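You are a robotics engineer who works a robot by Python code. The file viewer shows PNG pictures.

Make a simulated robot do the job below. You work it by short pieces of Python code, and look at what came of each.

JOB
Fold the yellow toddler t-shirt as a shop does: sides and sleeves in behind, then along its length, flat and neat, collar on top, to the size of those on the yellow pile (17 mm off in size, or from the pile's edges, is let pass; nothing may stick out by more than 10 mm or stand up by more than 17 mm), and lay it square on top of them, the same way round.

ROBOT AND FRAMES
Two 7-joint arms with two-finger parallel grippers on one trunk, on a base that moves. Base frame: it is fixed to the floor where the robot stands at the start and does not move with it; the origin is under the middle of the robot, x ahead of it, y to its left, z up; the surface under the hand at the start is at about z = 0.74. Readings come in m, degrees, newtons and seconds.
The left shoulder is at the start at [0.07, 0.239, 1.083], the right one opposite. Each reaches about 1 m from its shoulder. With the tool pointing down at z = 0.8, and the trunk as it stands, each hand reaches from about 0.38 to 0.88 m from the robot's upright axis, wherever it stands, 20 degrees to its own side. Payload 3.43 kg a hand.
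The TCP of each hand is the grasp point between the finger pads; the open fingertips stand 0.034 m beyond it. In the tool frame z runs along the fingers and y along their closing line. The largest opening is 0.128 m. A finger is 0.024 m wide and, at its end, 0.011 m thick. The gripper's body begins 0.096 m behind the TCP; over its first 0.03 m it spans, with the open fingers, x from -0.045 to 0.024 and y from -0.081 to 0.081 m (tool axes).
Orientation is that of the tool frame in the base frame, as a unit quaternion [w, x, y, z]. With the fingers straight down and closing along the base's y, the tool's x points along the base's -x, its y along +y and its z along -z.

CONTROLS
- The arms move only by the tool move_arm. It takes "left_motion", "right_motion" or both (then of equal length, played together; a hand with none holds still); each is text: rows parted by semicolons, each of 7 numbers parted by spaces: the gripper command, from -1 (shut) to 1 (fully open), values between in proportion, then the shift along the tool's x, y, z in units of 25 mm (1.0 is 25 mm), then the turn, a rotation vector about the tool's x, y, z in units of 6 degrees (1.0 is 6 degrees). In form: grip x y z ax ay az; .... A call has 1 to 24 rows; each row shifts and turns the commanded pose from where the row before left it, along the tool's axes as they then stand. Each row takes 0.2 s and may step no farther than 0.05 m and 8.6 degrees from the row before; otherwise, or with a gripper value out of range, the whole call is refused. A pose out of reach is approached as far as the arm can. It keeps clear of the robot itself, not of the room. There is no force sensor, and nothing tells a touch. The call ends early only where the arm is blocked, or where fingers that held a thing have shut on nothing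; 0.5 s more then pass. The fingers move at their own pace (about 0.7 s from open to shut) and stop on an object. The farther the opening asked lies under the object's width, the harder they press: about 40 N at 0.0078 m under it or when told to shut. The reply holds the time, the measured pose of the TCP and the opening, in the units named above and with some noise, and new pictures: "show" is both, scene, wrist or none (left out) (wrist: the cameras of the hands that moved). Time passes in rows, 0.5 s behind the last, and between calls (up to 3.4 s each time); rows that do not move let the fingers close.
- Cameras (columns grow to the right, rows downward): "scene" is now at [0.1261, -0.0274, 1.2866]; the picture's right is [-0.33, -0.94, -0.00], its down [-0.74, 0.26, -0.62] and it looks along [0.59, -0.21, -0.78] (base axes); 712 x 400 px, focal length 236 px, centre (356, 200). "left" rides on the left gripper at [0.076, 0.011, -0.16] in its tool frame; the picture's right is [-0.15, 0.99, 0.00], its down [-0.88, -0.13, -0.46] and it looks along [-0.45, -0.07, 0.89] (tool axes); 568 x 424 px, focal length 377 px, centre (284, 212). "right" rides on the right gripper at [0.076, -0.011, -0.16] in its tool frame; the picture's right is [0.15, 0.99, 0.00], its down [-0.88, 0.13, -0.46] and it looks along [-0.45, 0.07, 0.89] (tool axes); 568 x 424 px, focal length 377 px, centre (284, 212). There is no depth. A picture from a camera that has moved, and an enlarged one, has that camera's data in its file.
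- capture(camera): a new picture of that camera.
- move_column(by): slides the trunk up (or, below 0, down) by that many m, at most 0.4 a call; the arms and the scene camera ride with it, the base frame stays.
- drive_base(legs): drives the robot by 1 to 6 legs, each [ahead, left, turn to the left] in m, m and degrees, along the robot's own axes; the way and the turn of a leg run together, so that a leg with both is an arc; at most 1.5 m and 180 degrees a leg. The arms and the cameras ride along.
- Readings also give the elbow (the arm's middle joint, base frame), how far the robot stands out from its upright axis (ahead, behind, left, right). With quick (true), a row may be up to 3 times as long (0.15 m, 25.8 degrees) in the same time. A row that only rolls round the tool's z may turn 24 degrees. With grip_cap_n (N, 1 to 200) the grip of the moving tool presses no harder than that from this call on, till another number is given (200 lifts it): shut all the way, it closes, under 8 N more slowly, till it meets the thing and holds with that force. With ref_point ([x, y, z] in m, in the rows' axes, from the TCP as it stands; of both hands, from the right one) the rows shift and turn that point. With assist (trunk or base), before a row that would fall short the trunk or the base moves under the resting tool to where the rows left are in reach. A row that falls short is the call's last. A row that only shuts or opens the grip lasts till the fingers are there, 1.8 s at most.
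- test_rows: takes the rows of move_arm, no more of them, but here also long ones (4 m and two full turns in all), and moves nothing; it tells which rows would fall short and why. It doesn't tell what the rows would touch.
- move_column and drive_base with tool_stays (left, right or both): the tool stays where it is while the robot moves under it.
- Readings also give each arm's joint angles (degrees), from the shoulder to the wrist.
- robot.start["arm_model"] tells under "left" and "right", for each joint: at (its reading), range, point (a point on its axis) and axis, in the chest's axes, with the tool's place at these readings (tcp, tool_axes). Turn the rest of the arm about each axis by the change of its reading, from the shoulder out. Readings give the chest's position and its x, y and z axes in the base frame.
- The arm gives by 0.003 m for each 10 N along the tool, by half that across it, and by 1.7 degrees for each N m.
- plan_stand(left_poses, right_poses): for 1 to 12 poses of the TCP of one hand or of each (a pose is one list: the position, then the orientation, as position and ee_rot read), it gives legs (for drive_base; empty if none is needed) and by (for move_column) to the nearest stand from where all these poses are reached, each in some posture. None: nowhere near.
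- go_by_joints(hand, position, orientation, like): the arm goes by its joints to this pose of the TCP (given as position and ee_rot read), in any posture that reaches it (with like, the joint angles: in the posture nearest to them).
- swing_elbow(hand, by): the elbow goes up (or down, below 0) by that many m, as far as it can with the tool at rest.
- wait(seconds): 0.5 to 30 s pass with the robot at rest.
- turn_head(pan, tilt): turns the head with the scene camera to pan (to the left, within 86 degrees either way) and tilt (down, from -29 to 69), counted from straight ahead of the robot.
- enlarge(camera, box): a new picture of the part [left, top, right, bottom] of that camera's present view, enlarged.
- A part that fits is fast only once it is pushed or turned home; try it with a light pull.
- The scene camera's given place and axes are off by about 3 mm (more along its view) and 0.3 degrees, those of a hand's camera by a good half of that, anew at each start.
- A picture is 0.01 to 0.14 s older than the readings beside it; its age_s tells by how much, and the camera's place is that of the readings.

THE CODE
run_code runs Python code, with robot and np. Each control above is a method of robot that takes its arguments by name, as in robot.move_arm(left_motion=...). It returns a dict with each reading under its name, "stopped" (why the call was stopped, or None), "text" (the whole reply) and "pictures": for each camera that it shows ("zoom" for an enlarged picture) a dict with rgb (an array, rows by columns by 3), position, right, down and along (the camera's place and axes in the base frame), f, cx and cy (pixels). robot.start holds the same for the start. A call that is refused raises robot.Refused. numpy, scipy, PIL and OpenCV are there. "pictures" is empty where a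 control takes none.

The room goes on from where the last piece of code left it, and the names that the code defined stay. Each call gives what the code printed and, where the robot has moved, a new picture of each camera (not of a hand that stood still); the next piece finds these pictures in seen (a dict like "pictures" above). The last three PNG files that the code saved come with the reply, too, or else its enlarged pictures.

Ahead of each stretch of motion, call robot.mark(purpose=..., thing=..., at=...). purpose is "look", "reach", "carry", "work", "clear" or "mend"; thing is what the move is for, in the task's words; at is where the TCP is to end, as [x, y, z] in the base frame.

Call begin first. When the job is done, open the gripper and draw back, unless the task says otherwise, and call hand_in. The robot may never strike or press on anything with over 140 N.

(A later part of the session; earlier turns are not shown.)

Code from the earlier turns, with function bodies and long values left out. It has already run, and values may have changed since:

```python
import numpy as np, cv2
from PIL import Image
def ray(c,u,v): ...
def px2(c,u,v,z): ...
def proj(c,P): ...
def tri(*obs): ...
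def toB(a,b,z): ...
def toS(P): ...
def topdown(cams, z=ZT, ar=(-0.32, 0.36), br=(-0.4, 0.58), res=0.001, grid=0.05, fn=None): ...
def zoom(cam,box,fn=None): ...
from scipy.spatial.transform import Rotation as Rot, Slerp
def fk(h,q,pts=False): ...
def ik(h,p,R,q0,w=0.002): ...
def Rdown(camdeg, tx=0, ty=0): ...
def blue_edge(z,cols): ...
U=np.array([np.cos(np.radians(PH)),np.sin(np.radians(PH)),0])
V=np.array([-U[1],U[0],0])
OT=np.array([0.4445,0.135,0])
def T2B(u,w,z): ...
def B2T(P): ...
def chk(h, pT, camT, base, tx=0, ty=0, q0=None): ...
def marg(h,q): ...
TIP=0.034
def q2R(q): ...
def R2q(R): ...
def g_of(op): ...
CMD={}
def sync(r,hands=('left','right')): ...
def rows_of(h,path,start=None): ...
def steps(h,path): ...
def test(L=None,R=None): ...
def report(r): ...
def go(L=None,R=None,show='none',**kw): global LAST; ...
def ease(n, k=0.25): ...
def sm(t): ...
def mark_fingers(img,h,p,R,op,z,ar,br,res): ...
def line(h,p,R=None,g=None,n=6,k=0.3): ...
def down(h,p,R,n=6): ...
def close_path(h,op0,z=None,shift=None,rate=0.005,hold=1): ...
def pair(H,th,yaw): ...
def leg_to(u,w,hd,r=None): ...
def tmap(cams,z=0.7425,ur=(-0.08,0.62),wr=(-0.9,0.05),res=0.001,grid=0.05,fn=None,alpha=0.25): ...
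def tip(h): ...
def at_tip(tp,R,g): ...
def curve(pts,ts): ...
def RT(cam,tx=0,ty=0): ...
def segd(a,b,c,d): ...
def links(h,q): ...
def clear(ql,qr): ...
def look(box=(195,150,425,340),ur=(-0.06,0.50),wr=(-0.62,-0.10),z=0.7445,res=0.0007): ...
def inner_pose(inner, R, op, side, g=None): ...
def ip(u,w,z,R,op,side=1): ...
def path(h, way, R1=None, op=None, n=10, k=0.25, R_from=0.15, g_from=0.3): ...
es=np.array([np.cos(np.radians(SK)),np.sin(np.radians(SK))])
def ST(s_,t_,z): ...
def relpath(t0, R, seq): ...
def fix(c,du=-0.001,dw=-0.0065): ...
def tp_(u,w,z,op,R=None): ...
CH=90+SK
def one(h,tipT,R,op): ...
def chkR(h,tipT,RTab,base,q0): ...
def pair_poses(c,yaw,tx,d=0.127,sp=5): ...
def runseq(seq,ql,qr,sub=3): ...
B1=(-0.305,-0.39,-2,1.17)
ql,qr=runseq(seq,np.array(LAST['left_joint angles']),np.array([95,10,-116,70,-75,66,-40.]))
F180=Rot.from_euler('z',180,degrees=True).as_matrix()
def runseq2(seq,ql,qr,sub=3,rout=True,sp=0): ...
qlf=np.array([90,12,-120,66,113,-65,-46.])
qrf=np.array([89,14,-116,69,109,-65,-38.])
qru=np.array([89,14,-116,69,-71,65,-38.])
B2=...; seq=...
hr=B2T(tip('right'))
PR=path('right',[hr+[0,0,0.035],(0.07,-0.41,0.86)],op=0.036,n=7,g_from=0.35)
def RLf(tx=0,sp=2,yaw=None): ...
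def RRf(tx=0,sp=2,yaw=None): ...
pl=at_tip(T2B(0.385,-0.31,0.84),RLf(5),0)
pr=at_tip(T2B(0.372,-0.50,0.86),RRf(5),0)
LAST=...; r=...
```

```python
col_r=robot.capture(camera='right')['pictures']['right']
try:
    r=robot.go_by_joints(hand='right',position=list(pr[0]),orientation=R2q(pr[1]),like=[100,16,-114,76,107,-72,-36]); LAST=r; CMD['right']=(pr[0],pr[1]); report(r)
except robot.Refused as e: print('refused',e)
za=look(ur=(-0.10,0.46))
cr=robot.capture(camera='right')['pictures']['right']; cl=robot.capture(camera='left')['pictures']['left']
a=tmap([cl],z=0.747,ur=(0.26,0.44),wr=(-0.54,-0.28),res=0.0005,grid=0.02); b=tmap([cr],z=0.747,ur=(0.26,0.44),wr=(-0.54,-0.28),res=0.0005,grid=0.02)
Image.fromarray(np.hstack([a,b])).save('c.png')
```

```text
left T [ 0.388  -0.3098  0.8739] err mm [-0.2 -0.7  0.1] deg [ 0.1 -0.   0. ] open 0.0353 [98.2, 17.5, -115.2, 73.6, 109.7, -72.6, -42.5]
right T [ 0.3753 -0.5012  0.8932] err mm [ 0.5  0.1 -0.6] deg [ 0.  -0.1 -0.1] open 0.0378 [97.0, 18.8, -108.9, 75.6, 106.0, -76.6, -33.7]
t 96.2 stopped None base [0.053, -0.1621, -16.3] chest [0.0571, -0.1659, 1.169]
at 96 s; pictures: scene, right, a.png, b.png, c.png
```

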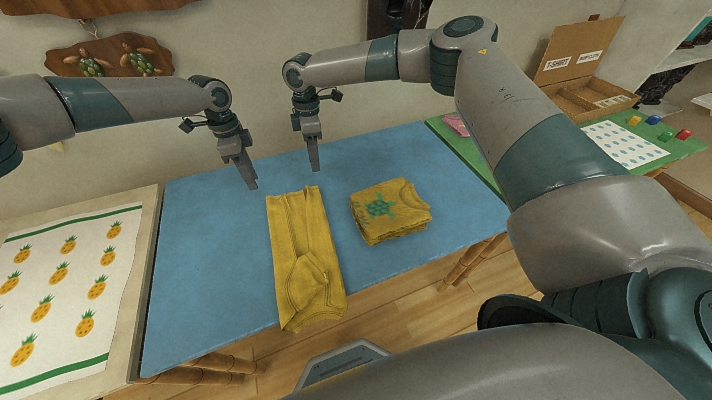

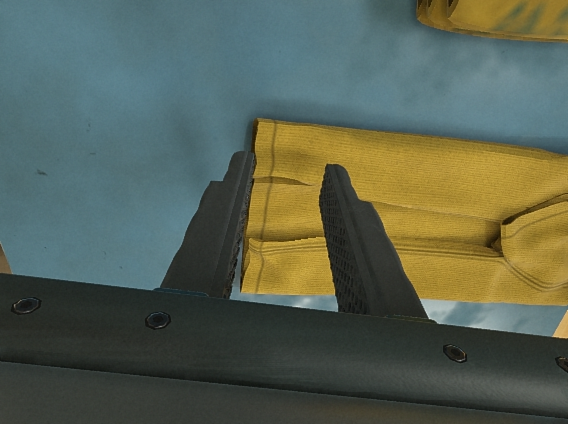

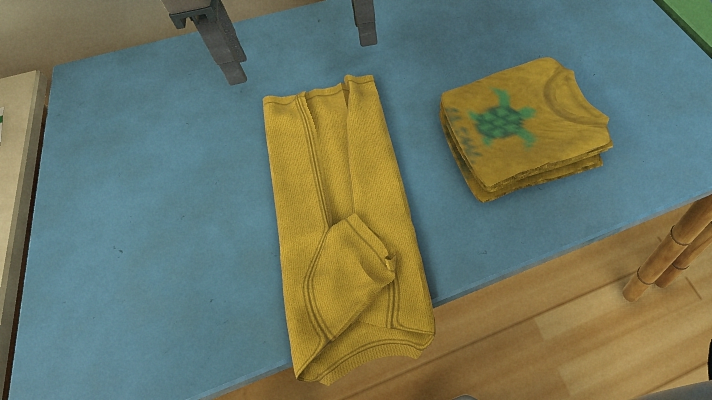

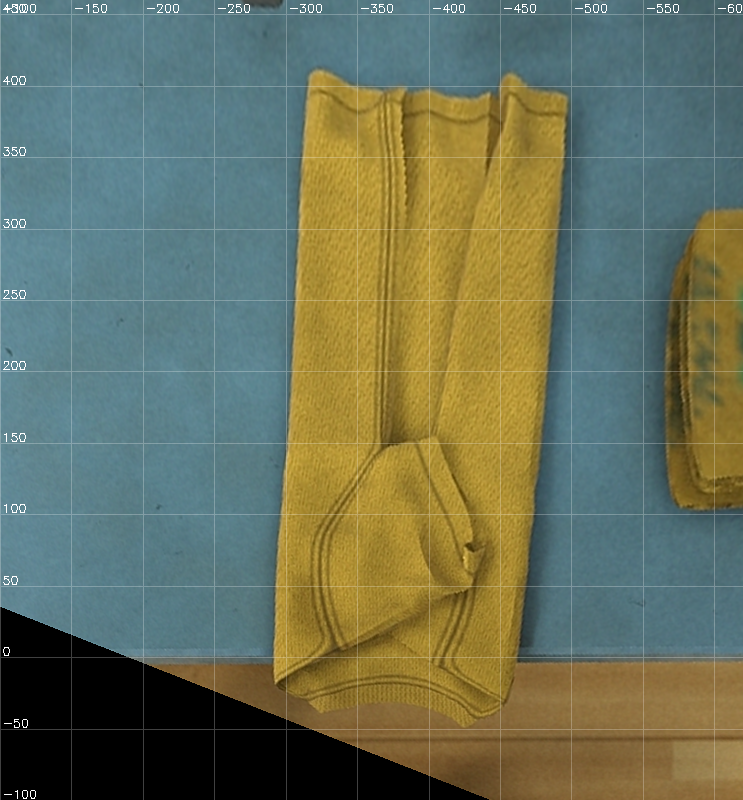

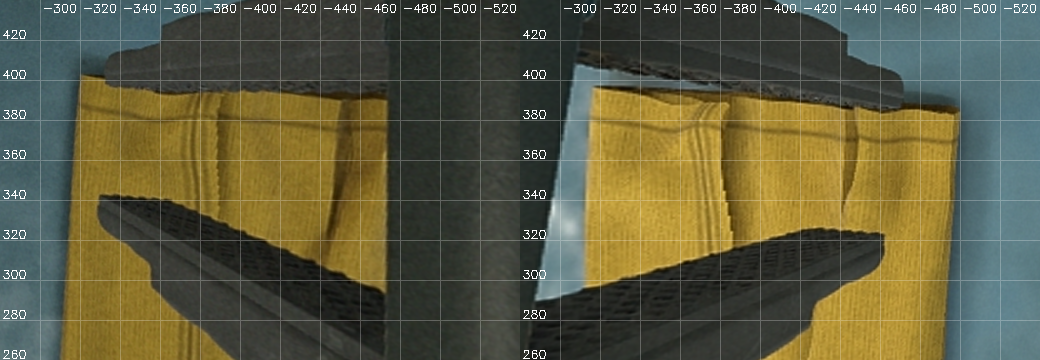

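```python
sync(LAST)
SIDE={'left':-1,'right':1}
opH=0.033
IH={'left':np.r_[np.array([0.399,-0.346])-es*0.028,0.7425],'right':np.r_[np.array([0.390,-0.475])-es*0.028,0.7425]}
RH={'left':RLf(5),'right':RRf(5)}
P={}
for h in ('left','right'):
    e=inner_pose(T2B(*IH[h]),RH[h],opH,SIDE[h]); c=B2T(e[0]+TIP*e[1][:,2])
    P[h]=path(h,[c+[0,0,0.045],c+[0,0,0.015],c],R1=RH[h],op=opH,n=10,R_from=0,g_from=0)
test(P['left'],P['right'])
robot.mark(purpose='reach',thing='yellow toddler t-shirt (hem)',at=list(P['left'][-1][0]))
r=go(P['left'],P['right'],show='wrist')
```

```text
every row is in reach
left T [ 0.3907 -0.3439  0.7767] err mm [0.2 0.2 1.8] deg [-0.1  0.   0. ] open 0.0323 [89.1, 11.4, -116.7, 65.0, 106.5, -67.2, -43.5]
right T [ 0.3803 -0.4755  0.777 ] err mm [-1.   0.2  2.1] deg [ 0.2  0.2 -0.1] open 0.033 [86.9, 13.1, -111.4, 66.8, 101.8, -69.7, -35.8]
t 98.9 stopped None base [0.053, -0.1621, -16.3] chest [0.0561, -0.1657, 1.1697]
at 99 s; pictures: scene, right, left
```

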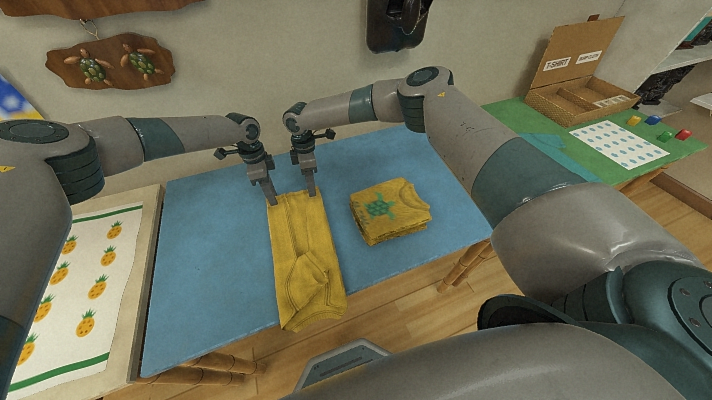

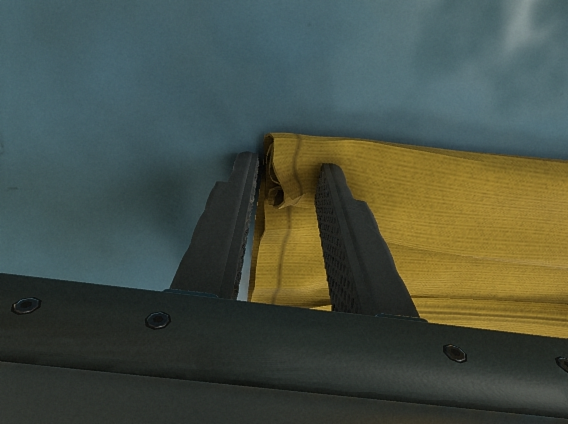

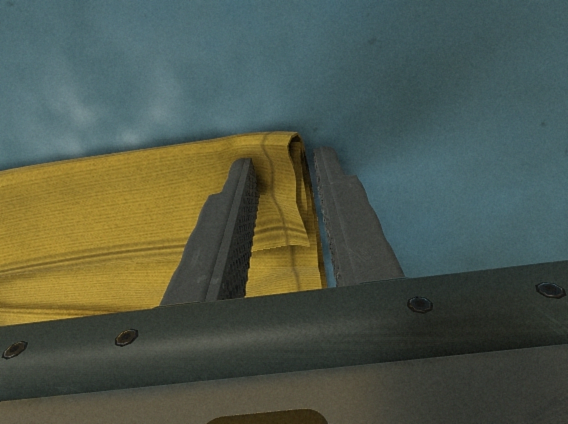

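```python
P={}
for h in ('left','right'):
    P[h]=[inner_pose(T2B(*IH[h]),RH[h],op,SIDE[h]) for op in (0.029,0.025,0.021,0.017,0.013,0.009)]+[inner_pose(T2B(*IH[h]),RH[h],0.006,SIDE[h],-1)]*2
robot.mark(purpose='work',thing='yellow toddler t-shirt (pinch the hem)',at=list(P['left'][-1][0]))
r=go(P['left'],P['right'],show='wrist')
zoom('left',[215,105,365,320],'a.png');zoom('right',[215,105,365,320],'b.png');
```

```text
left T [ 0.3776 -0.343   0.7777] err mm [ 0.4 -0.1  1.6] deg [0.1 0.2 0.1] open 0.0048 [89.7, 12.7, -116.8, 68.9, 105.6, -66.6, -40.9]
right T [ 0.368  -0.4745  0.7781] err mm [ 0.1 -0.2  2. ] deg [ 0.2 -0.   0.2] open 0.0046 [87.4, 14.4, -111.5, 70.9, 100.6, -68.9, -33.2]
t 100.8 stopped None base [0.053, -0.1621, -16.3] chest [0.0565, -0.1659, 1.1696]
at 101 s; pictures: scene, right, left, a.png, b.png
```

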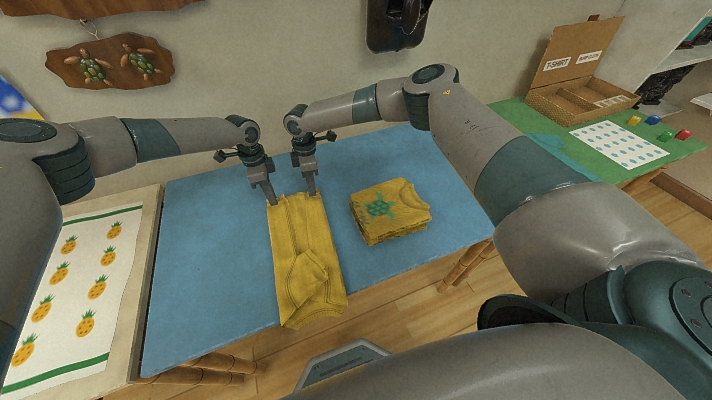

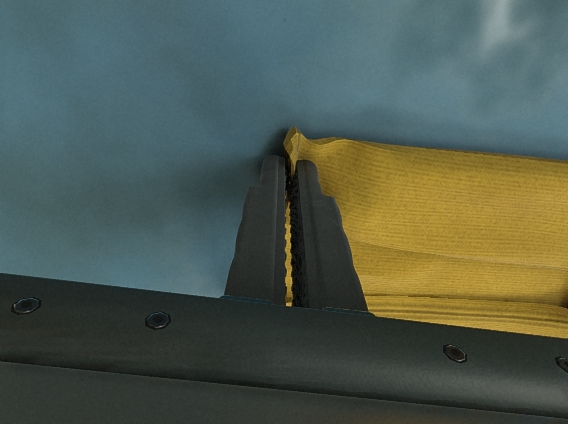

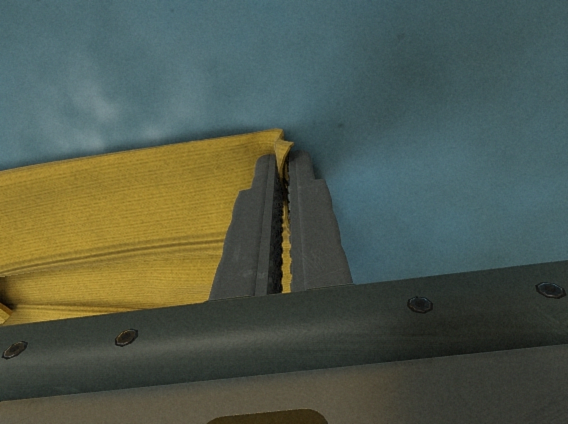

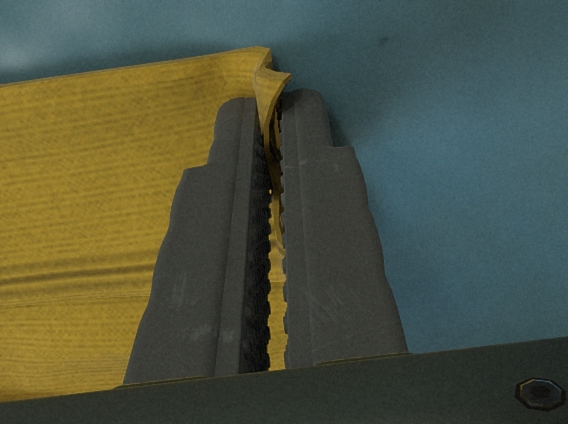

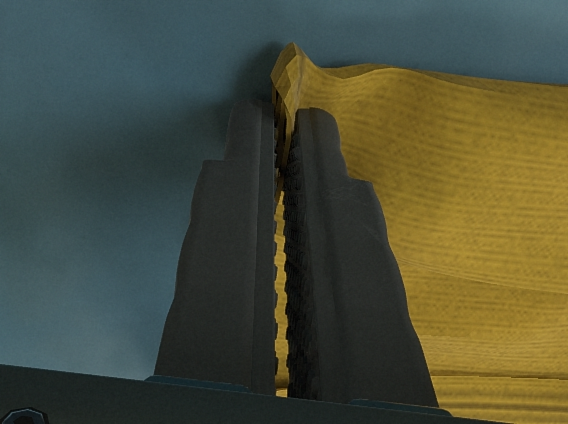

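```python
za_prev=za; za=look(ur=(-0.10,0.46))
zc=zoom('scene',[262,280,362,340],'c.png')
```

```text
at 101 s; pictures: a.png, b.png, c.png
```

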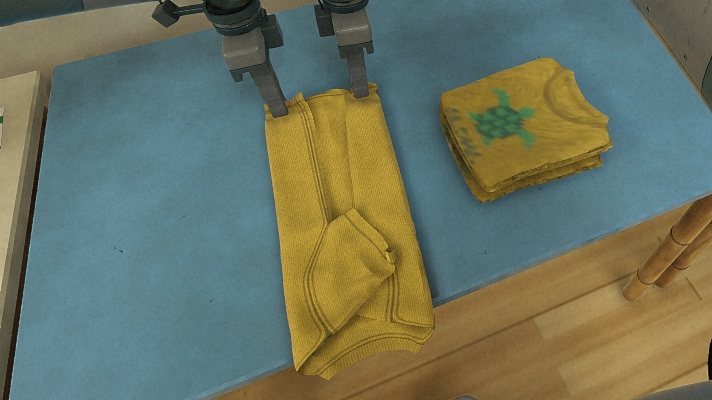

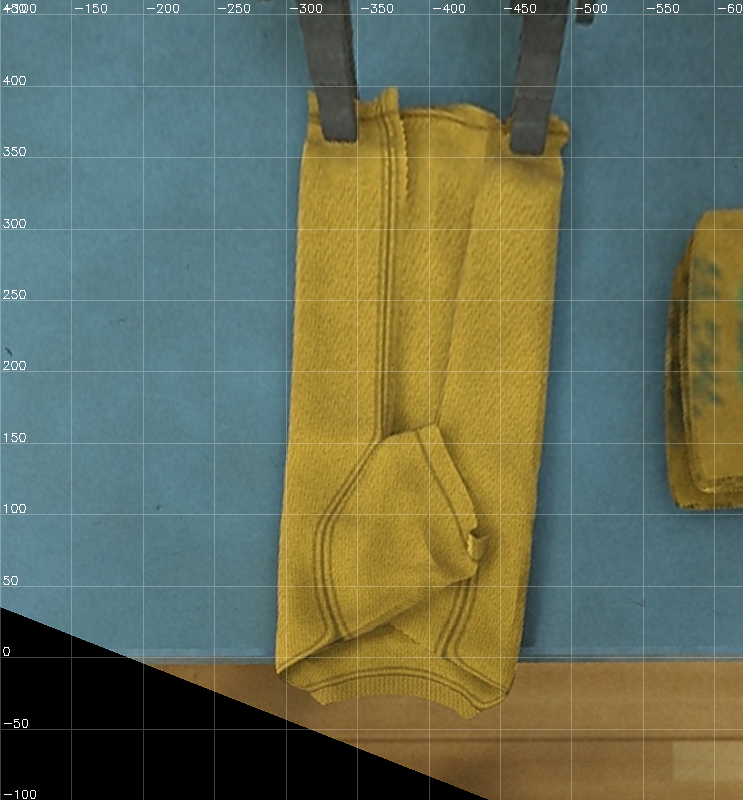

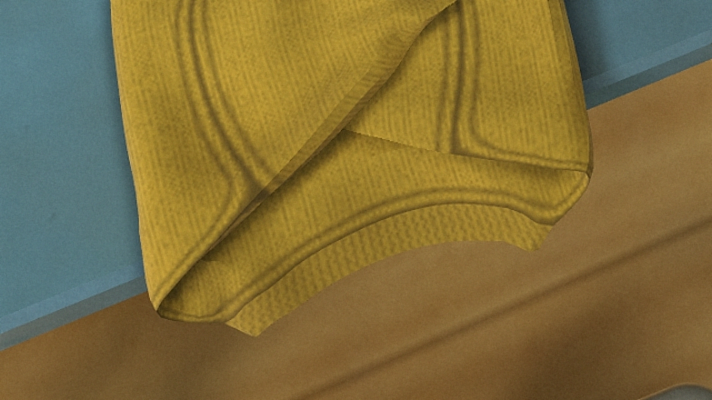

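```python
SK2=-4.0; e4=np.array([np.cos(np.radians(SK2)),np.sin(np.radians(SK2))])
sync(r)
TH0={h:B2T(tip(h)) for h in ('left','right')}; print(TH0)
RF={'left':RLf,'right':RRf}
def hem_path(way,txs,n,k=0.25):
    ts=ease(n,k); C=curve(way,ts); out={}
    for h in ('left','right'):
        out[h]=[at_tip(T2B(*(TH0[h][:2]-e4*d),0.744+z),RF[h](np.interp(t,*txs)),-1) for (d,z),t in zip(C,ts)]
    return out
P=hem_path([(0,0),(0.004,0.018),(0.021,0.05),(0.063,0.10),(0.116,0.143),(0.176,0.164)],([0,0.4,1],[5,12,-3]),13)
print(steps('left',P['left'])); test(P['left'],P['right'])
robot.mark(purpose='work',thing='yellow toddler t-shirt (fold along its length)',at=list(T2B(0.013,-0.316,0.78)))
r=go(P['left'],P['right'],show='both')
```

```text
{'left': array([ 0.3743695 , -0.34389915,  0.74386373]), 'right': array([ 0.36517276, -0.47296711,  0.74425706])}
(np.float64(0.0273), np.float64(2.56))
every row is in reach
left T [ 0.1963 -0.3294  0.9397] err mm [-0.6  1.1 -2.2] deg [-0.1 -0.1  0. ] open 0.0046 [112.5, 24.8, -116.6, 120.6, 96.6, -63.5, -2.6]
right T [ 0.1871 -0.4609  0.9409] err mm [-0.4  1.  -1. ] deg [-0.1  0.4 -0.3] open 0.0046 [108.2, 23.8, -110.7, 119.9, 95.3, -69.1, 5.9]
t 103.9 stopped None base [0.053, -0.1621, -16.3] chest [0.0561, -0.1656, 1.1701]
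at 104 s; pictures: scene, right, left
```

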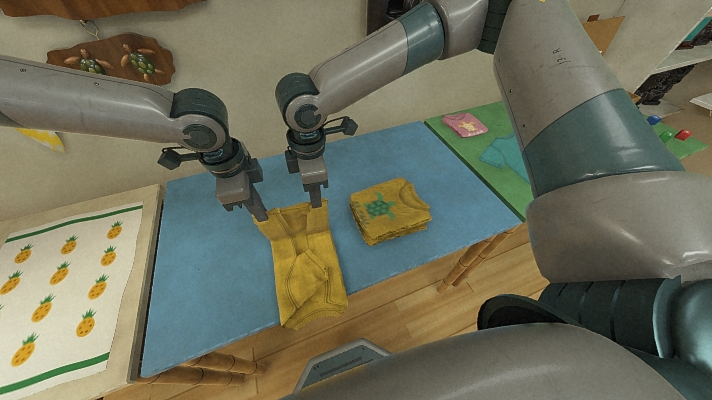

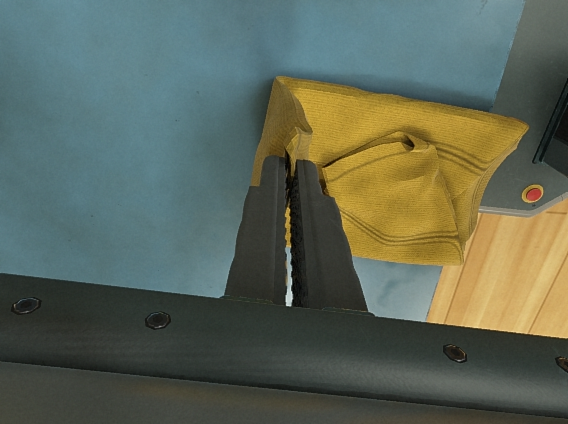

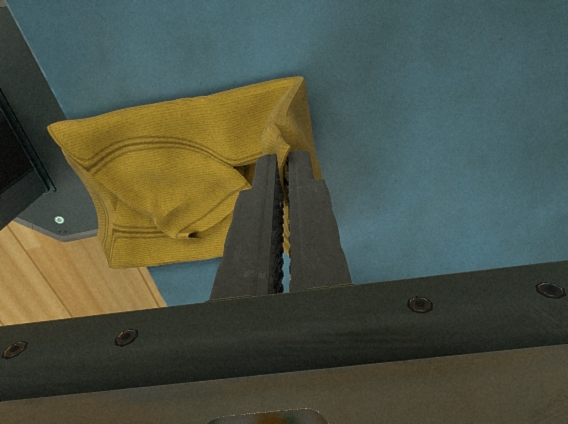

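```python
Pa=r['pictures']
zl=zoom('left',[30,60,330,285],'a.png');zr=zoom('right',[240,60,540,285],'b.png');zs=zoom('scene',[245,190,365,335],'c.png')
```

```text
at 104 s; pictures: a.png, b.png, c.png
```

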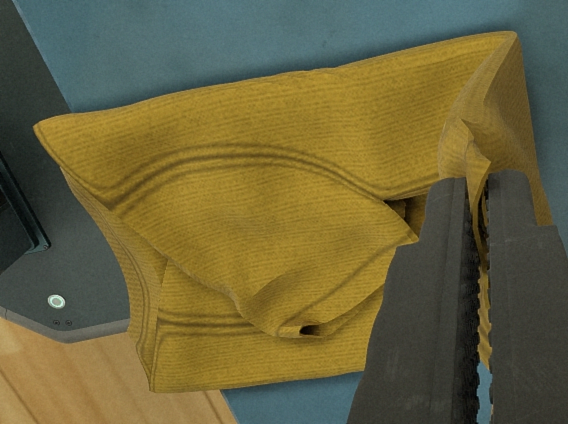

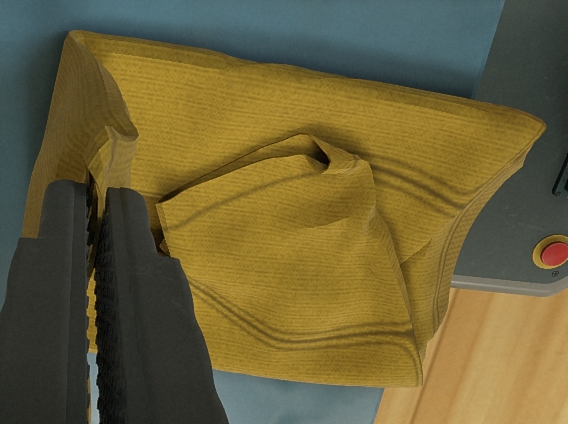

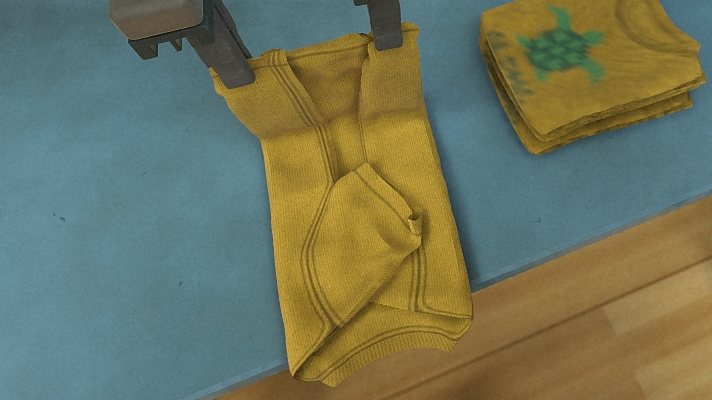

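```python
zsf=fix(zs)
for nm,obs in [('shL',((zl,34,127),(zr,422,387),(zsf,293,378))),('shR',((zl,151,391),(zr,546,127),(zsf,473,318))),('seamL',((zl,108,214),(zr,413,333),(zsf,336,327))),('cufflo',((zl,419,241),(zr,156,204),(zsf,365,163))),('hook',((zl,301,330),(zr,329,168),(zsf,408,220))),('foldL',((zl,515,32),(zsf,258,137))),('foldR',((zr,73,31),(zsf,424,104))),('tipR',((zl,136,347),(zsf,453,351))),('tipL',((zr,428,342),(zsf,335,386)))]:
    X,e_=tri(*obs); print(nm,B2T(X).round(4),e_)
pile_C=zoom('scene',[340,168,450,252])
r=robot.drive_base(legs=[leg_to(-0.58,-0.385,-2)],tool_stays='both'); LAST=r; report(r)
```

```text
shL [-0.0128 -0.2993  0.7432] [array([-7.3,  1.3]), array([-3.6, -4.1]), array([-1.3, -0.7])]
shR [-0.0259 -0.4595  0.7479] [array([-3.7,  3. ]), array([-3.2, -5.7]), array([-2.9,  0.8])]
seamL [ 0.0097 -0.3453  0.7591] [array([-5.5,  0.4]), array([-1.8, -4.1]), array([-1.4, -1. ])]
cufflo [ 0.1564 -0.4058  0.7519] [array([1.6, 5.2]), array([-2. , -2.7]), array([-3.2,  2.5])]
hook [ 0.0779 -0.4338  0.7618] [array([-5.4,  1.8]), array([-6.5, -1.2]), array([ 0.2, -0. ])]
foldL [ 0.228  -0.3105  0.7551] [array([0.2, 0.2]), array([-0.1,  0.1])]
foldR [ 0.2021 -0.4881  0.756 ] [array([ 0.4, -1.1]), array([-0.4, -0.1])]
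tipR [-0.0374 -0.4397  0.7183] [array([-4.1, -3.3]), array([ 2.2, -2.9])]
tipL [-0.0243 -0.3232  0.7227] [array([  8.1, -10. ]), array([-8.4, -1.8])]
left T [ 0.2078 -0.3301  0.939 ] err mm [10.4 -2.4 -2.9] deg [-0.  -0.3  0.1] open 0.0046 [100.4, 11.6, -112.0, 58.5, 108.4, -74.8, -49.8]
right T [ 0.1998 -0.4606  0.9401] err mm [12.  -1.8 -1.8] deg [-0.1 -0.  -0.2] open 0.0046 [98.0, 8.4, -106.6, 56.4, 104.0, -78.1, -40.9]
t 110.0 stopped None base [-0.1985, -0.0984, -16.2] chest [-0.1964, -0.1037, 1.169]
at 110 s; pictures: scene, right, left, 143_zoom.png
```

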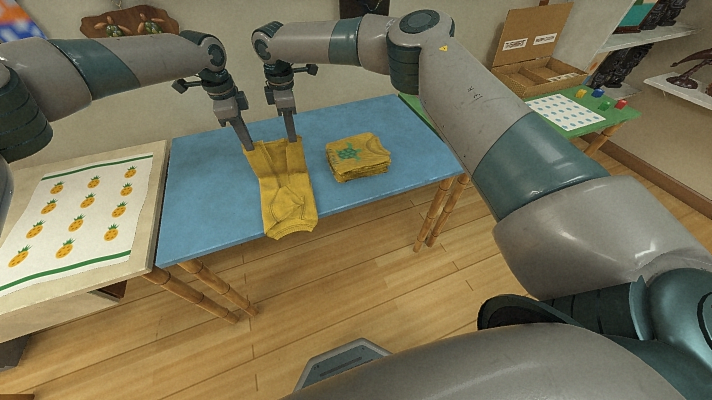

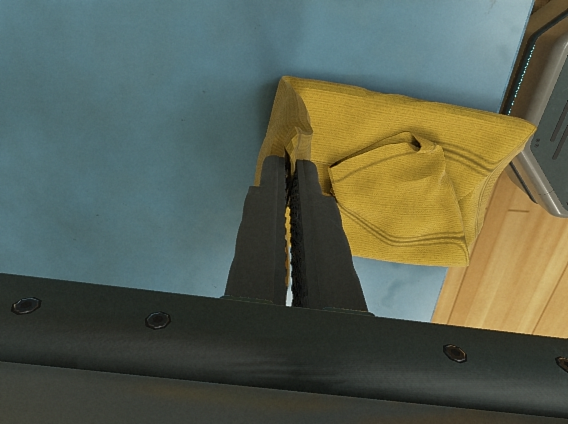

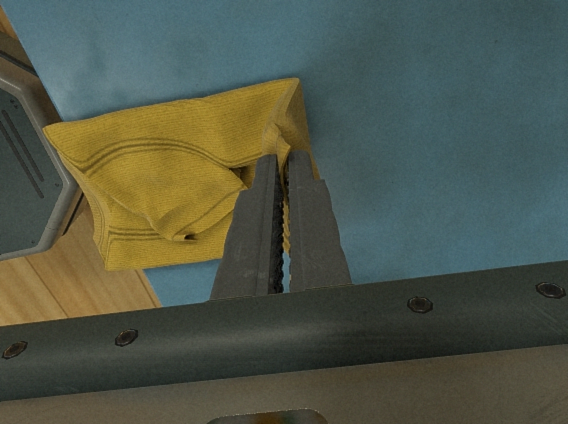

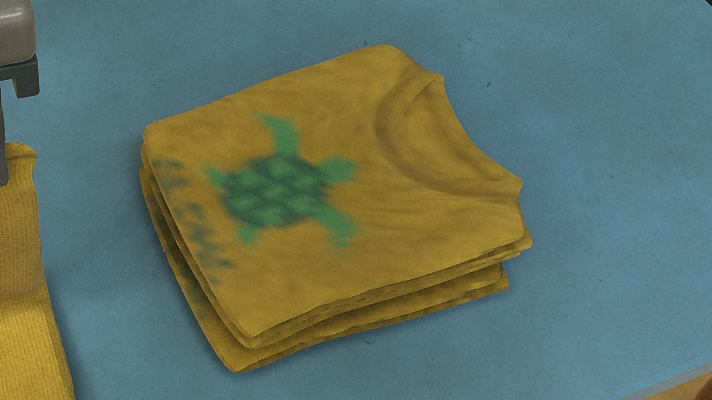

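```python
def shift_between(c0,c1,ur,wr,z,OT0=None):
    a=tmap([c0],z=z,ur=ur,wr=wr,res=0.0005,grid=0); b=tmap([c1],z=z,ur=ur,wr=wr,res=0.0005,grid=0)
    f=lambda im: cv2.GaussianBlur((im[...,0].astype(np.float32)-im[...,2]),(0,0),1.0)
    A,B=f(a),f(b); m=40
    res=cv2.matchTemplate(B,A[m:-m,m:-m],cv2.TM_CCOEFF_NORMED); _,mx,_,loc=cv2.minMaxLoc(res)
    return np.array([-(loc[1]-m)*0.0005,-(loc[0]-m)*0.0005]),mx
Pb=r['pictures']
print(shift_between(Pa['left'],Pb['left'],(-0.05,0.14),(-0.50,-0.26),0.75))
print(shift_between(Pa['right'],Pb['right'],(-0.05,0.14),(-0.50,-0.26),0.75))
zs2=zoom('scene',[235,135,405,250],'a.png')
print(shift_between(za,zs2,(0.0,0.14),(-0.52,-0.24),0.75))
a=tmap([Pb['left']],z=0.745,ur=(-0.07,0.25),wr=(-0.52,-0.26),res=0.0005,grid=0.02); b=tmap([Pb['right']],z=0.745,ur=(-0.07,0.25),wr=(-0.52,-0.26),res=0.0005,grid=0.02)
Image.fromarray(np.hstack([a,b])).save('b.png')
```

```text
Traceback (most recent call last):
  File "code60", line 9, in <module>
    print(shift_between(Pa['left'],Pb['left'],(-0.05,0.14),(-0.50,-0.26),0.75))
                                   ~~^^^^^^^^
KeyError: 'left'
at 110 s; pictures: none, as the robot has not moved
```

```python
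def cap(c): return robot.capture(camera=c)['pictures'][c]
Pb={h:cap(h) for h in ('left','right')}
print(shift_between(Pa['left'],Pb['left'],(-0.05,0.14),(-0.50,-0.26),0.75))
print(shift_between(Pa['right'],Pb['right'],(-0.05,0.14),(-0.50,-0.26),0.75))
zs2=zoom('scene',[235,135,405,250],'a.png')
print(shift_between(za,zs2,(0.0,0.14),(-0.52,-0.24),0.75))
a=tmap([Pb['left']],z=0.745,ur=(-0.07,0.25),wr=(-0.52,-0.26),res=0.0005,grid=0.02); b=tmap([Pb['right']],z=0.745,ur=(-0.07,0.25),wr=(-0.52,-0.26),res=0.0005,grid=0.02)
Image.fromarray(np.hstack([a,b])).save('b.png')
```

```text
(array([ 0.009 , -0.0005]), 0.9674177765846252)
(array([ 0.008 , -0.0005]), 0.929867148399353)
(array([ 0.01  , -0.0005]), 0.9973119497299194)
at 110 s; pictures: a.png, b.png
```

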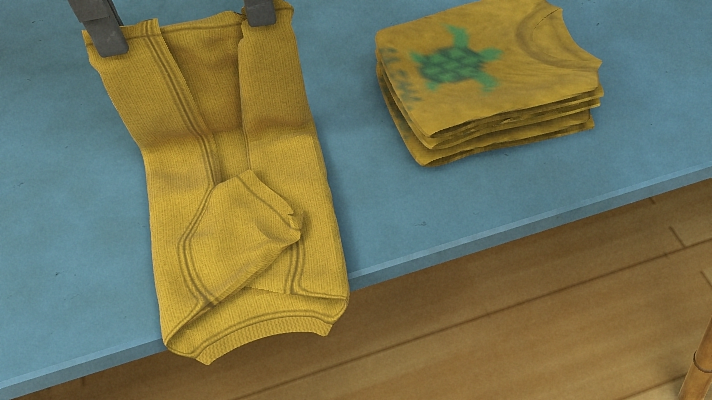

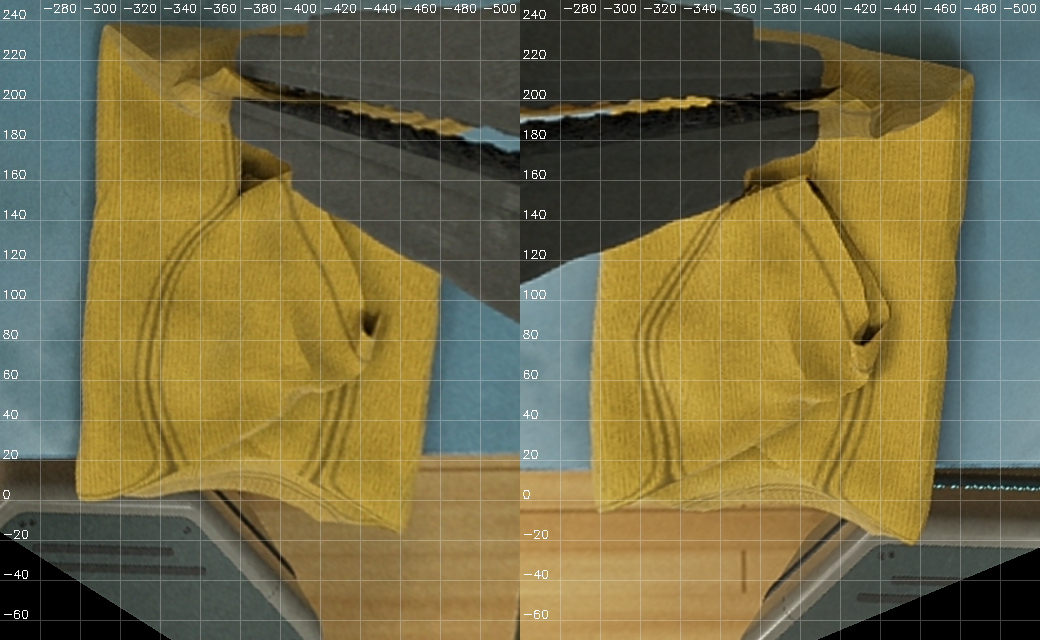

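```python
OT=OT+0.009*U-0.0005*V
sync(LAST)
T1={h:B2T(tip(h)) for h in ('left','right')}; print(T1)
TE={'left':np.array([0.015,-0.318,0.766]),'right':np.array([0.004,-0.4485,0.766])}
ts=ease(17,0.25)
C=curve([(0,0.905),(0.06,0.893),(0.12,0.852),(0.165,0.80),(0.185,0.766)],ts)
P={h:[at_tip(T2B(*(T1[h][:2]+(TE[h][:2]-T1[h][:2])*d/0.185),z),RF[h](-3-59*t),-1) for (d,z),t in zip(C,ts)] for h in ('left','right')}
print(steps('left',P['left'])); test(P['left'],P['right'])
```

```text
{'left': array([ 0.20066882, -0.33090066,  0.90507466]), 'right': array([ 0.19268234, -0.45909197,  0.90616695])}
(np.float64(0.0219), np.float64(4.62))
every row is in reach
at 110 s; pictures: scene
```

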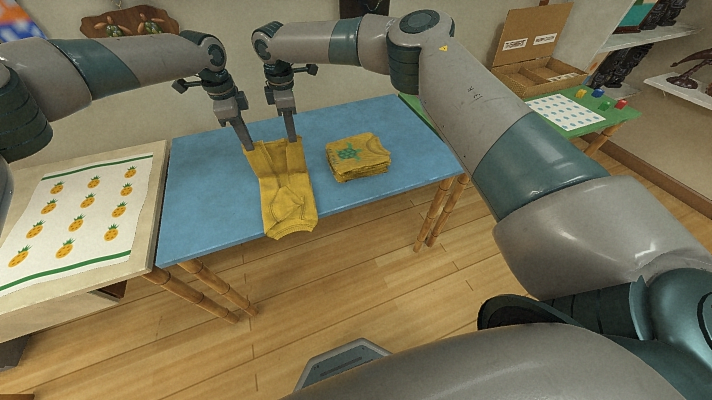

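```python
robot.mark(purpose='work',thing='yellow toddler t-shirt (fold along its length)',at=list(P['left'][-1][0]))
r=go(P['left'],P['right'],show='both')
zs=zoom('scene',[235,165,345,255],'a.png')
```

```text
left T [-0.0151 -0.3136  0.7826] err mm [-0.2  0.7  0.6] deg [-0.2  0.1 -0.1] open 0.0042 [74.7, 25.2, -126.1, 126.4, -6.5, -94.5, 30.1]
right T [-0.0269 -0.447   0.7822] err mm [-0.8  0.4  0.2] deg [-0.2 -0.1  0.1] open 0.0044 [81.0, 8.5, -133.1, 122.1, 8.6, -103.5, 46.3]
t 113.9 stopped None base [-0.1984, -0.0984, -16.2] chest [-0.1983, -0.1028, 1.1684]
at 114 s; pictures: scene, right, left, a.png
```

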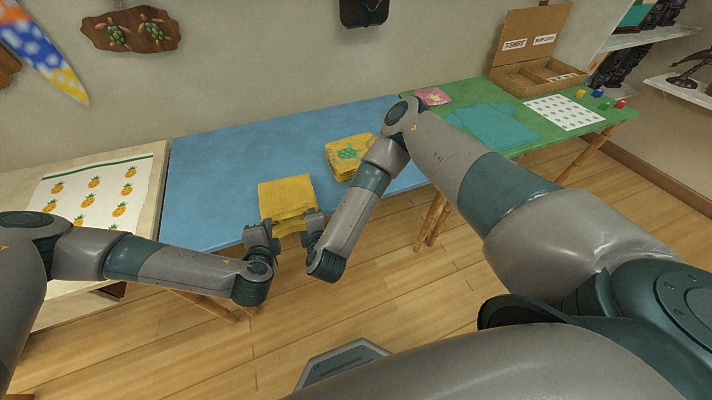

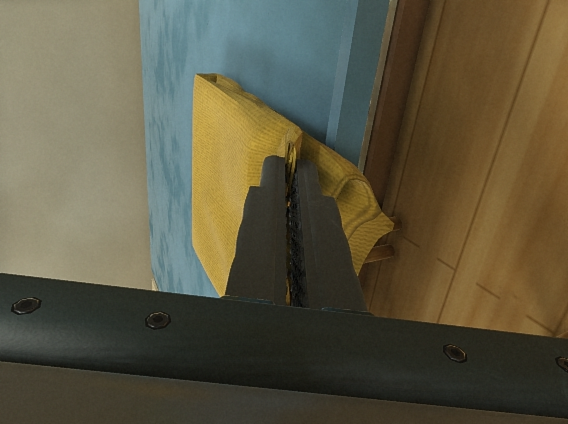

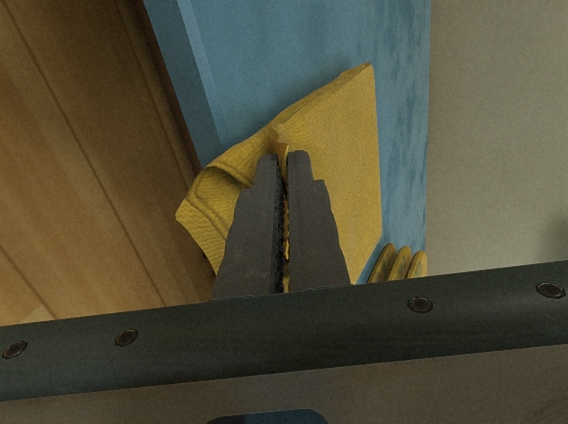

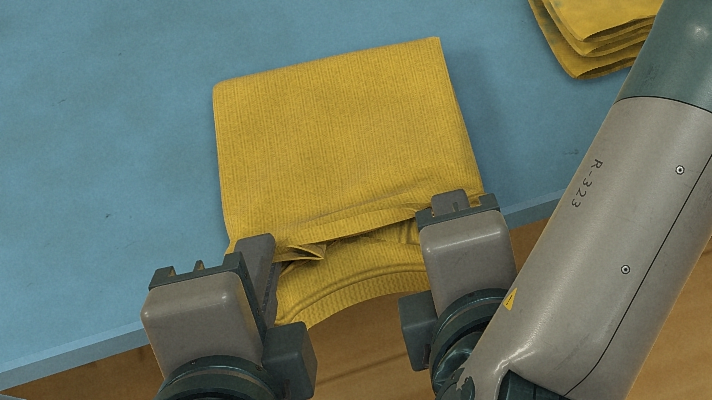

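```python
zl=zoom('left',[150,50,410,250],'a.png');zr=zoom('right',[170,60,430,260],'b.png')
tmap([fix(zs)],z=0.758,ur=(-0.08,0.24),wr=(-0.54,-0.24),res=0.0005,grid=0.02,fn='c.png');
```

```text
at 115 s; pictures: a.png, b.png, c.png
```

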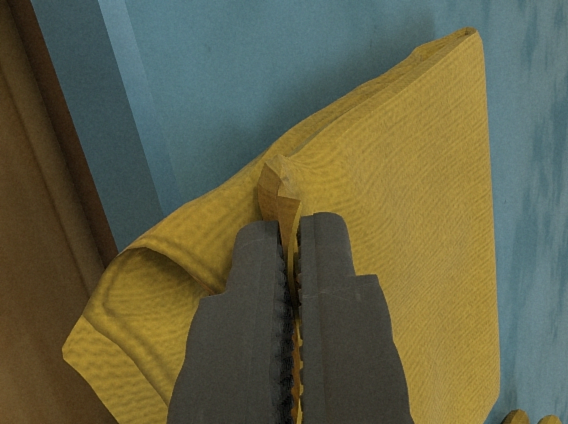

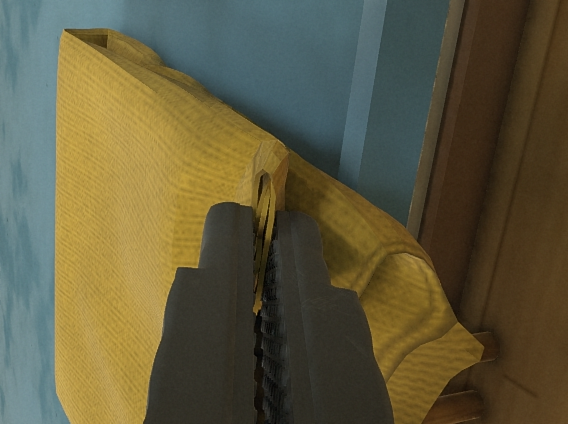

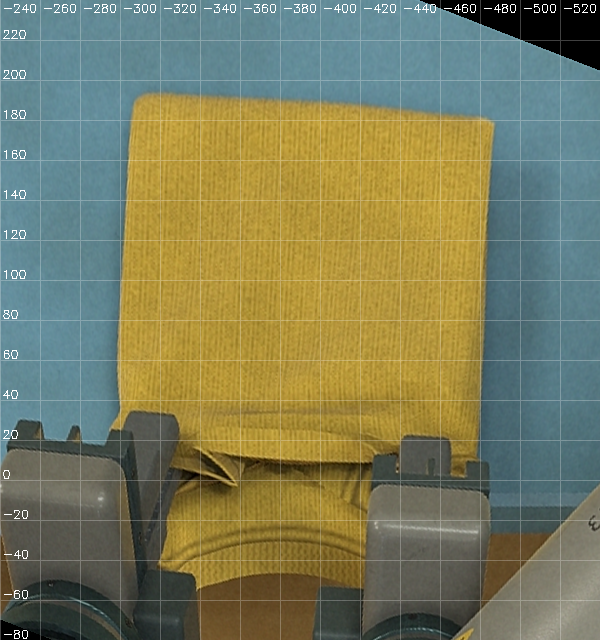

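```python
def on_toolx(c,u,v,h,x):
    p,R=np.array(LAST[h+'_position']),q2R(LAST[h+'_ee_rot']); o,d=ray(c,u,v); o=R.T@(o-p); d=R.T@d
    return o+d*(x-o[0])/d[0]
for x in (0.018,0.022,0.026,0.030):
    print(x,'L',on_toolx(zl,281,180,'left',x).round(4),'R',on_toolx(zr,264,172,'right',x).round(4))
print('tips',on_toolx(zl,318,214,'left',0.012).round(4),on_toolx(zr,235,204,'right',0.012).round(4))
def on_w(c,u,v,w):
    o,d=ray(c,u,v); return B2T(o+d*(w-B2T(o)[1])/(d@V))
print('shL',on_w(zl,122,251,-0.300),'shR',on_w(zr,430,265,-0.466))
print('tipL',on_w(zl,62,352,-0.327),'tipR',on_w(zr,483,348,-0.434))
print('foldL',on_w(zl,478,30,-0.309),'foldR',on_w(zr,62,30,-0.486))
print('edge',on_w(zl,165,190,-0.27),on_w(zl,140,130,-0.22))
zsf=fix(zs)
print(B2T(tri((zl,478,32),(zsf,216,82))[0]),B2T(tri((zr,63,30),(zsf,439,37))[0]))
print(B2T(tri((zr,57,372),(zsf,216,82))[0]),B2T(tri((zl,498,395),(zsf,439,37))[0]))
```

```text
0.018 L [ 0.018  -0.0011  0.0509] R [0.018  0.0021 0.0385]
0.022 L [ 0.022  -0.0002  0.0362] R [0.022  0.0012 0.0247]
0.026 L [0.026  0.0006 0.0215] R [0.026  0.0004 0.0109]
0.03 L [0.03   0.0015 0.0068] R [ 0.03   -0.0005 -0.0029]
tips [0.012  0.0078 0.036 ] [ 0.012  -0.0044  0.0281]
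shL [-0.01365614 -0.3         0.73740119] shR [-0.0595753  -0.466       0.76143427]
tipL [-0.02279472 -0.327       0.71355526] tipR [-0.04255501 -0.434       0.72167781]
foldL [ 0.19553862 -0.309       0.76262549] foldR [ 0.11329698 -0.486       0.78301735]
edge [-0.04141344 -0.27        0.77980168] [-0.14410376 -0.22        0.86857892]
[ 0.1899788  -0.30953298  0.76340297] [ 0.16754165 -0.48298021  0.7677831 ]
[ 0.19061404 -0.31021839  0.76138288] [ 0.17204332 -0.48457484  0.7678701 ]
at 115 s; pictures: none, as the robot has not moved
```

```python
def on_u(c,u,v,uu):
    o,d=ray(c,u,v); return B2T(o+d*(uu-B2T(o)[0])/(d@U))
z2f=fix(zs2)
Image.fromarray(cv2.resize(zs2['rgb'][0:110,60:320],None,fx=4,fy=4,interpolation=cv2.INTER_CUBIC)).save('a.png')
for nm,p,uu in [('Ltip near edge',(113,56),0.188),('Lcorner',(84,31),0.203),('Lflap',(156,20),0.198),('Rtip',(262,25),0.180),('Rcorner',(291,8),0.191)]:
    print(nm,on_u(z2f,*p,uu).round(4))
zq=zoom('scene',[258,205,328,245],'b.png')
```

```text
Ltip near edge [ 0.188  -0.33    0.9027]
Lcorner [ 0.203  -0.3144  0.9233]
Lflap [ 0.198  -0.3739  0.9218]
Rtip [ 0.18   -0.4601  0.9052]
Rcorner [ 0.191  -0.4898  0.908 ]
at 115 s; pictures: a.png, b.png
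```

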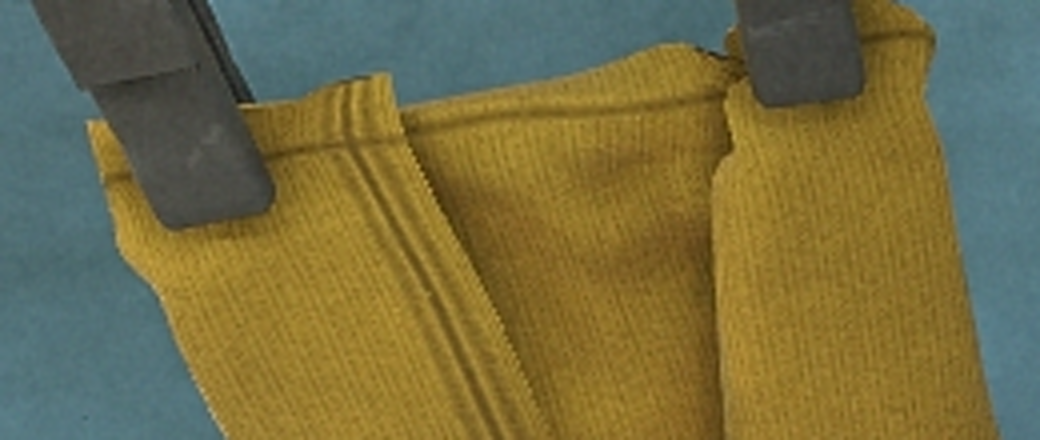

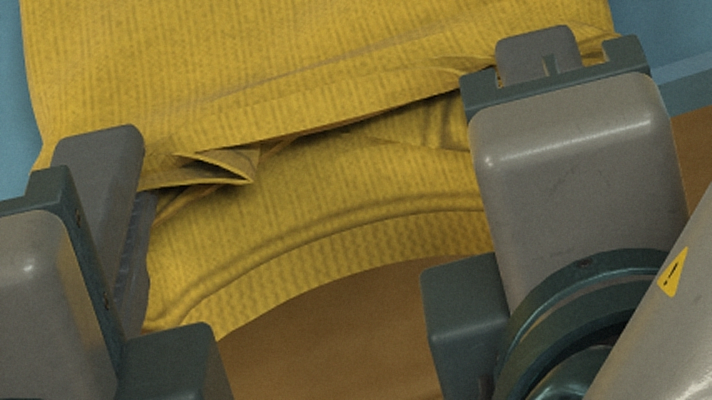

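```python
sync(LAST)
T1={h:B2T(tip(h)) for h in ('left','right')}; print(T1)
seq=[(0.000,0.773),(0.002,0.783),(0.006,0.788),(0.009,0.784),(0.0115,0.774),(0.0125,0.765),(0.0125,0.761)]
P={h:[at_tip(T2B(*(T1[h][:2]-e4*d),z),RF[h](-62-6*(i+1)/7),-1) for i,(d,z) in enumerate(seq)] for h in ('left','right')}
test(P['left'],P['right'])
zs_prev=zs
r=go(P['left'],P['right'],show='both')
zs=zoom('scene',[235,165,345,255],'a.png')
print('collar',shift_between(zs_prev,zs,(-0.085,0.0),(-0.42,-0.335),0.735))
a=tmap([fix(zs_prev)],z=0.763,ur=(-0.08,0.24),wr=(-0.52,-0.26),res=0.0005,grid=0.02);b=tmap([fix(zs)],z=0.763,ur=(-0.08,0.24),wr=(-0.52,-0.26),res=0.0005,grid=0.02)
Image.fromarray(np.hstack([a,b])).save('b.png')
```

```text
{'left': array([ 0.01464347, -0.31743074,  0.76664576]), 'right': array([ 0.00314689, -0.44833864,  0.76631321])}
every row is in reach
left T [-0.0294 -0.3134  0.7733] err mm [-0.5 -0.6 -0.4] deg [ 0.3 -0.   0. ] open 0.0042 [66.1, 26.7, -122.7, 125.1, -18.2, -98.5, 24.7]
right T [-0.0406 -0.4461  0.7737] err mm [ 0.2 -0.2 -0. ] deg [-0.   0.2 -0.2] open 0.0044 [74.8, 8.7, -132.7, 120.7, -0.3, -110.5, 43.2]
t 116.7 stopped None base [-0.1984, -0.0984, -16.2] chest [-0.1985, -0.1028, 1.1696]
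collar (array([-0.001 , -0.0175]), 0.7094419002532959)
at 117 s; pictures: scene, right, left, a.png, b.png
```

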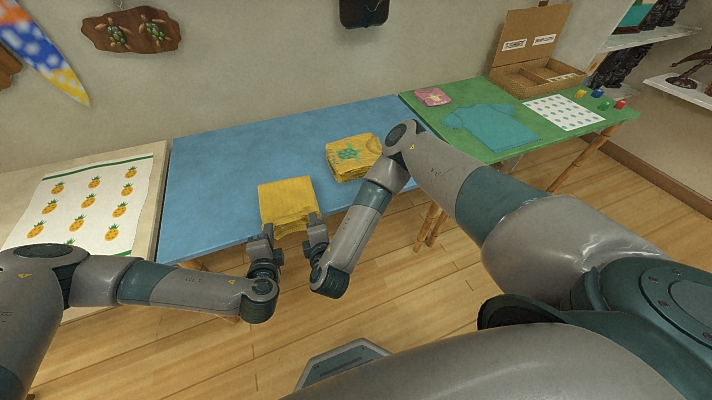

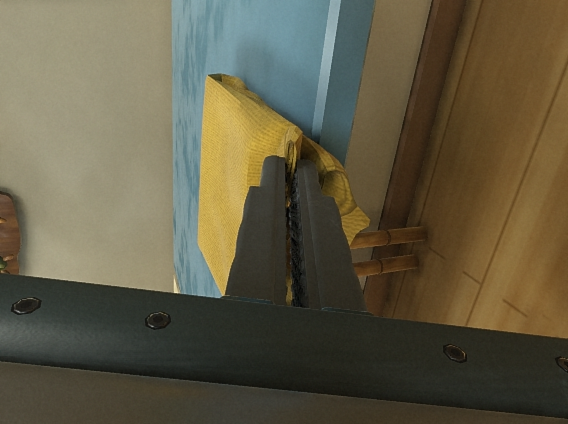

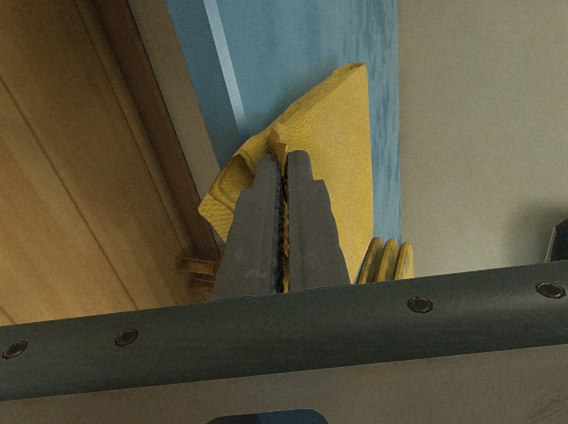

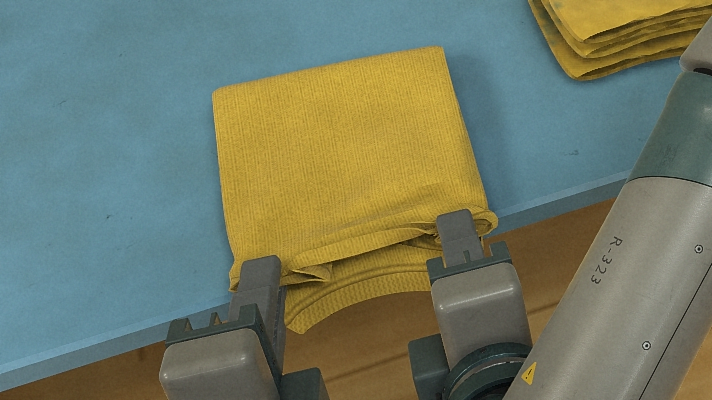

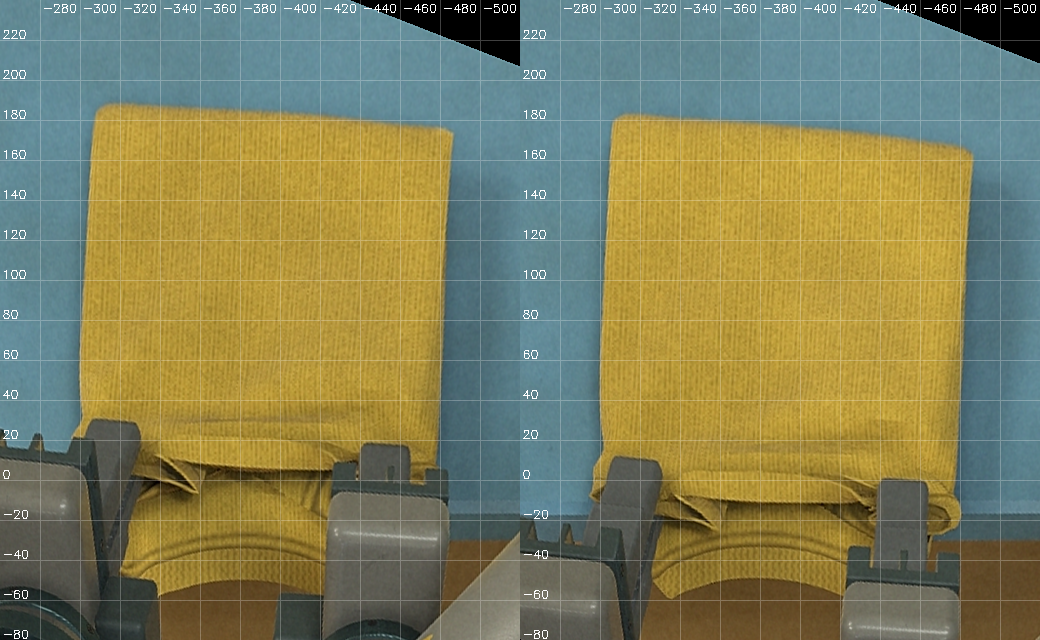

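```python
sync(r)
T1={h:B2T(tip(h)) for h in ('left','right')}; print(T1)
LOW={'left':-1,'right':1}   # tool-y side of the lower finger
def lowp(h,u,w,z,tx,op,g=None,sp=2): return inner_pose(T2B(u,w,z),RF[h](tx,sp),op,LOW[h],g)
WG={'left':-0.3835+0.073,'right':-0.3835-0.073}
P={}
for h,dw in (('left',0.0015),('right',0.0055)):
    R=CMD[h][1]; l=B2T(tip(h)+LOW[h]*R[:,1]*0.002); u,w,z=l; w1=w+dw
    seq=[(u,w+dw*0.5,z,0.004,-1),(u,w1,z,0.004,-1),(u,w1,z-0.001,0.012,None),(u-0.001,w1,z-0.001,0.022,None),(u-0.006,w1,z,0.028,None),(u-0.016,w1,z+0.001,0.032,None),(u-0.028,w1,z+0.001,0.036,None),(u-0.042,w1,z,0.040,None)]
    wg=WG[h]
    seq+=[(-0.060,w1+(wg-w1)*0.2,z-0.004,0.046,None),(-0.072,w1+(wg-w1)*0.5,z-0.014,0.056,None),(-0.077,w1+(wg-w1)*0.8,z-0.030,0.070,None),(-0.077,wg,z-0.046,0.084,None),(-0.074,wg,0.702,0.094,None),(-0.069,wg,0.697,0.098,None)]
    P[h]=[lowp(h,a,b,c,-68,op,g) for a,b,c,op,g in seq]
print(steps('left',P['left'])); test(P['left'],P['right'])
```

```text
{'left': array([ 0.00185586, -0.31719211,  0.76051982]), 'right': array([-0.00916518, -0.44775127,  0.76087811])}
(np.float64(0.0181), np.float64(0.32))
every row is in reach
at 120 s; pictures: scene
```

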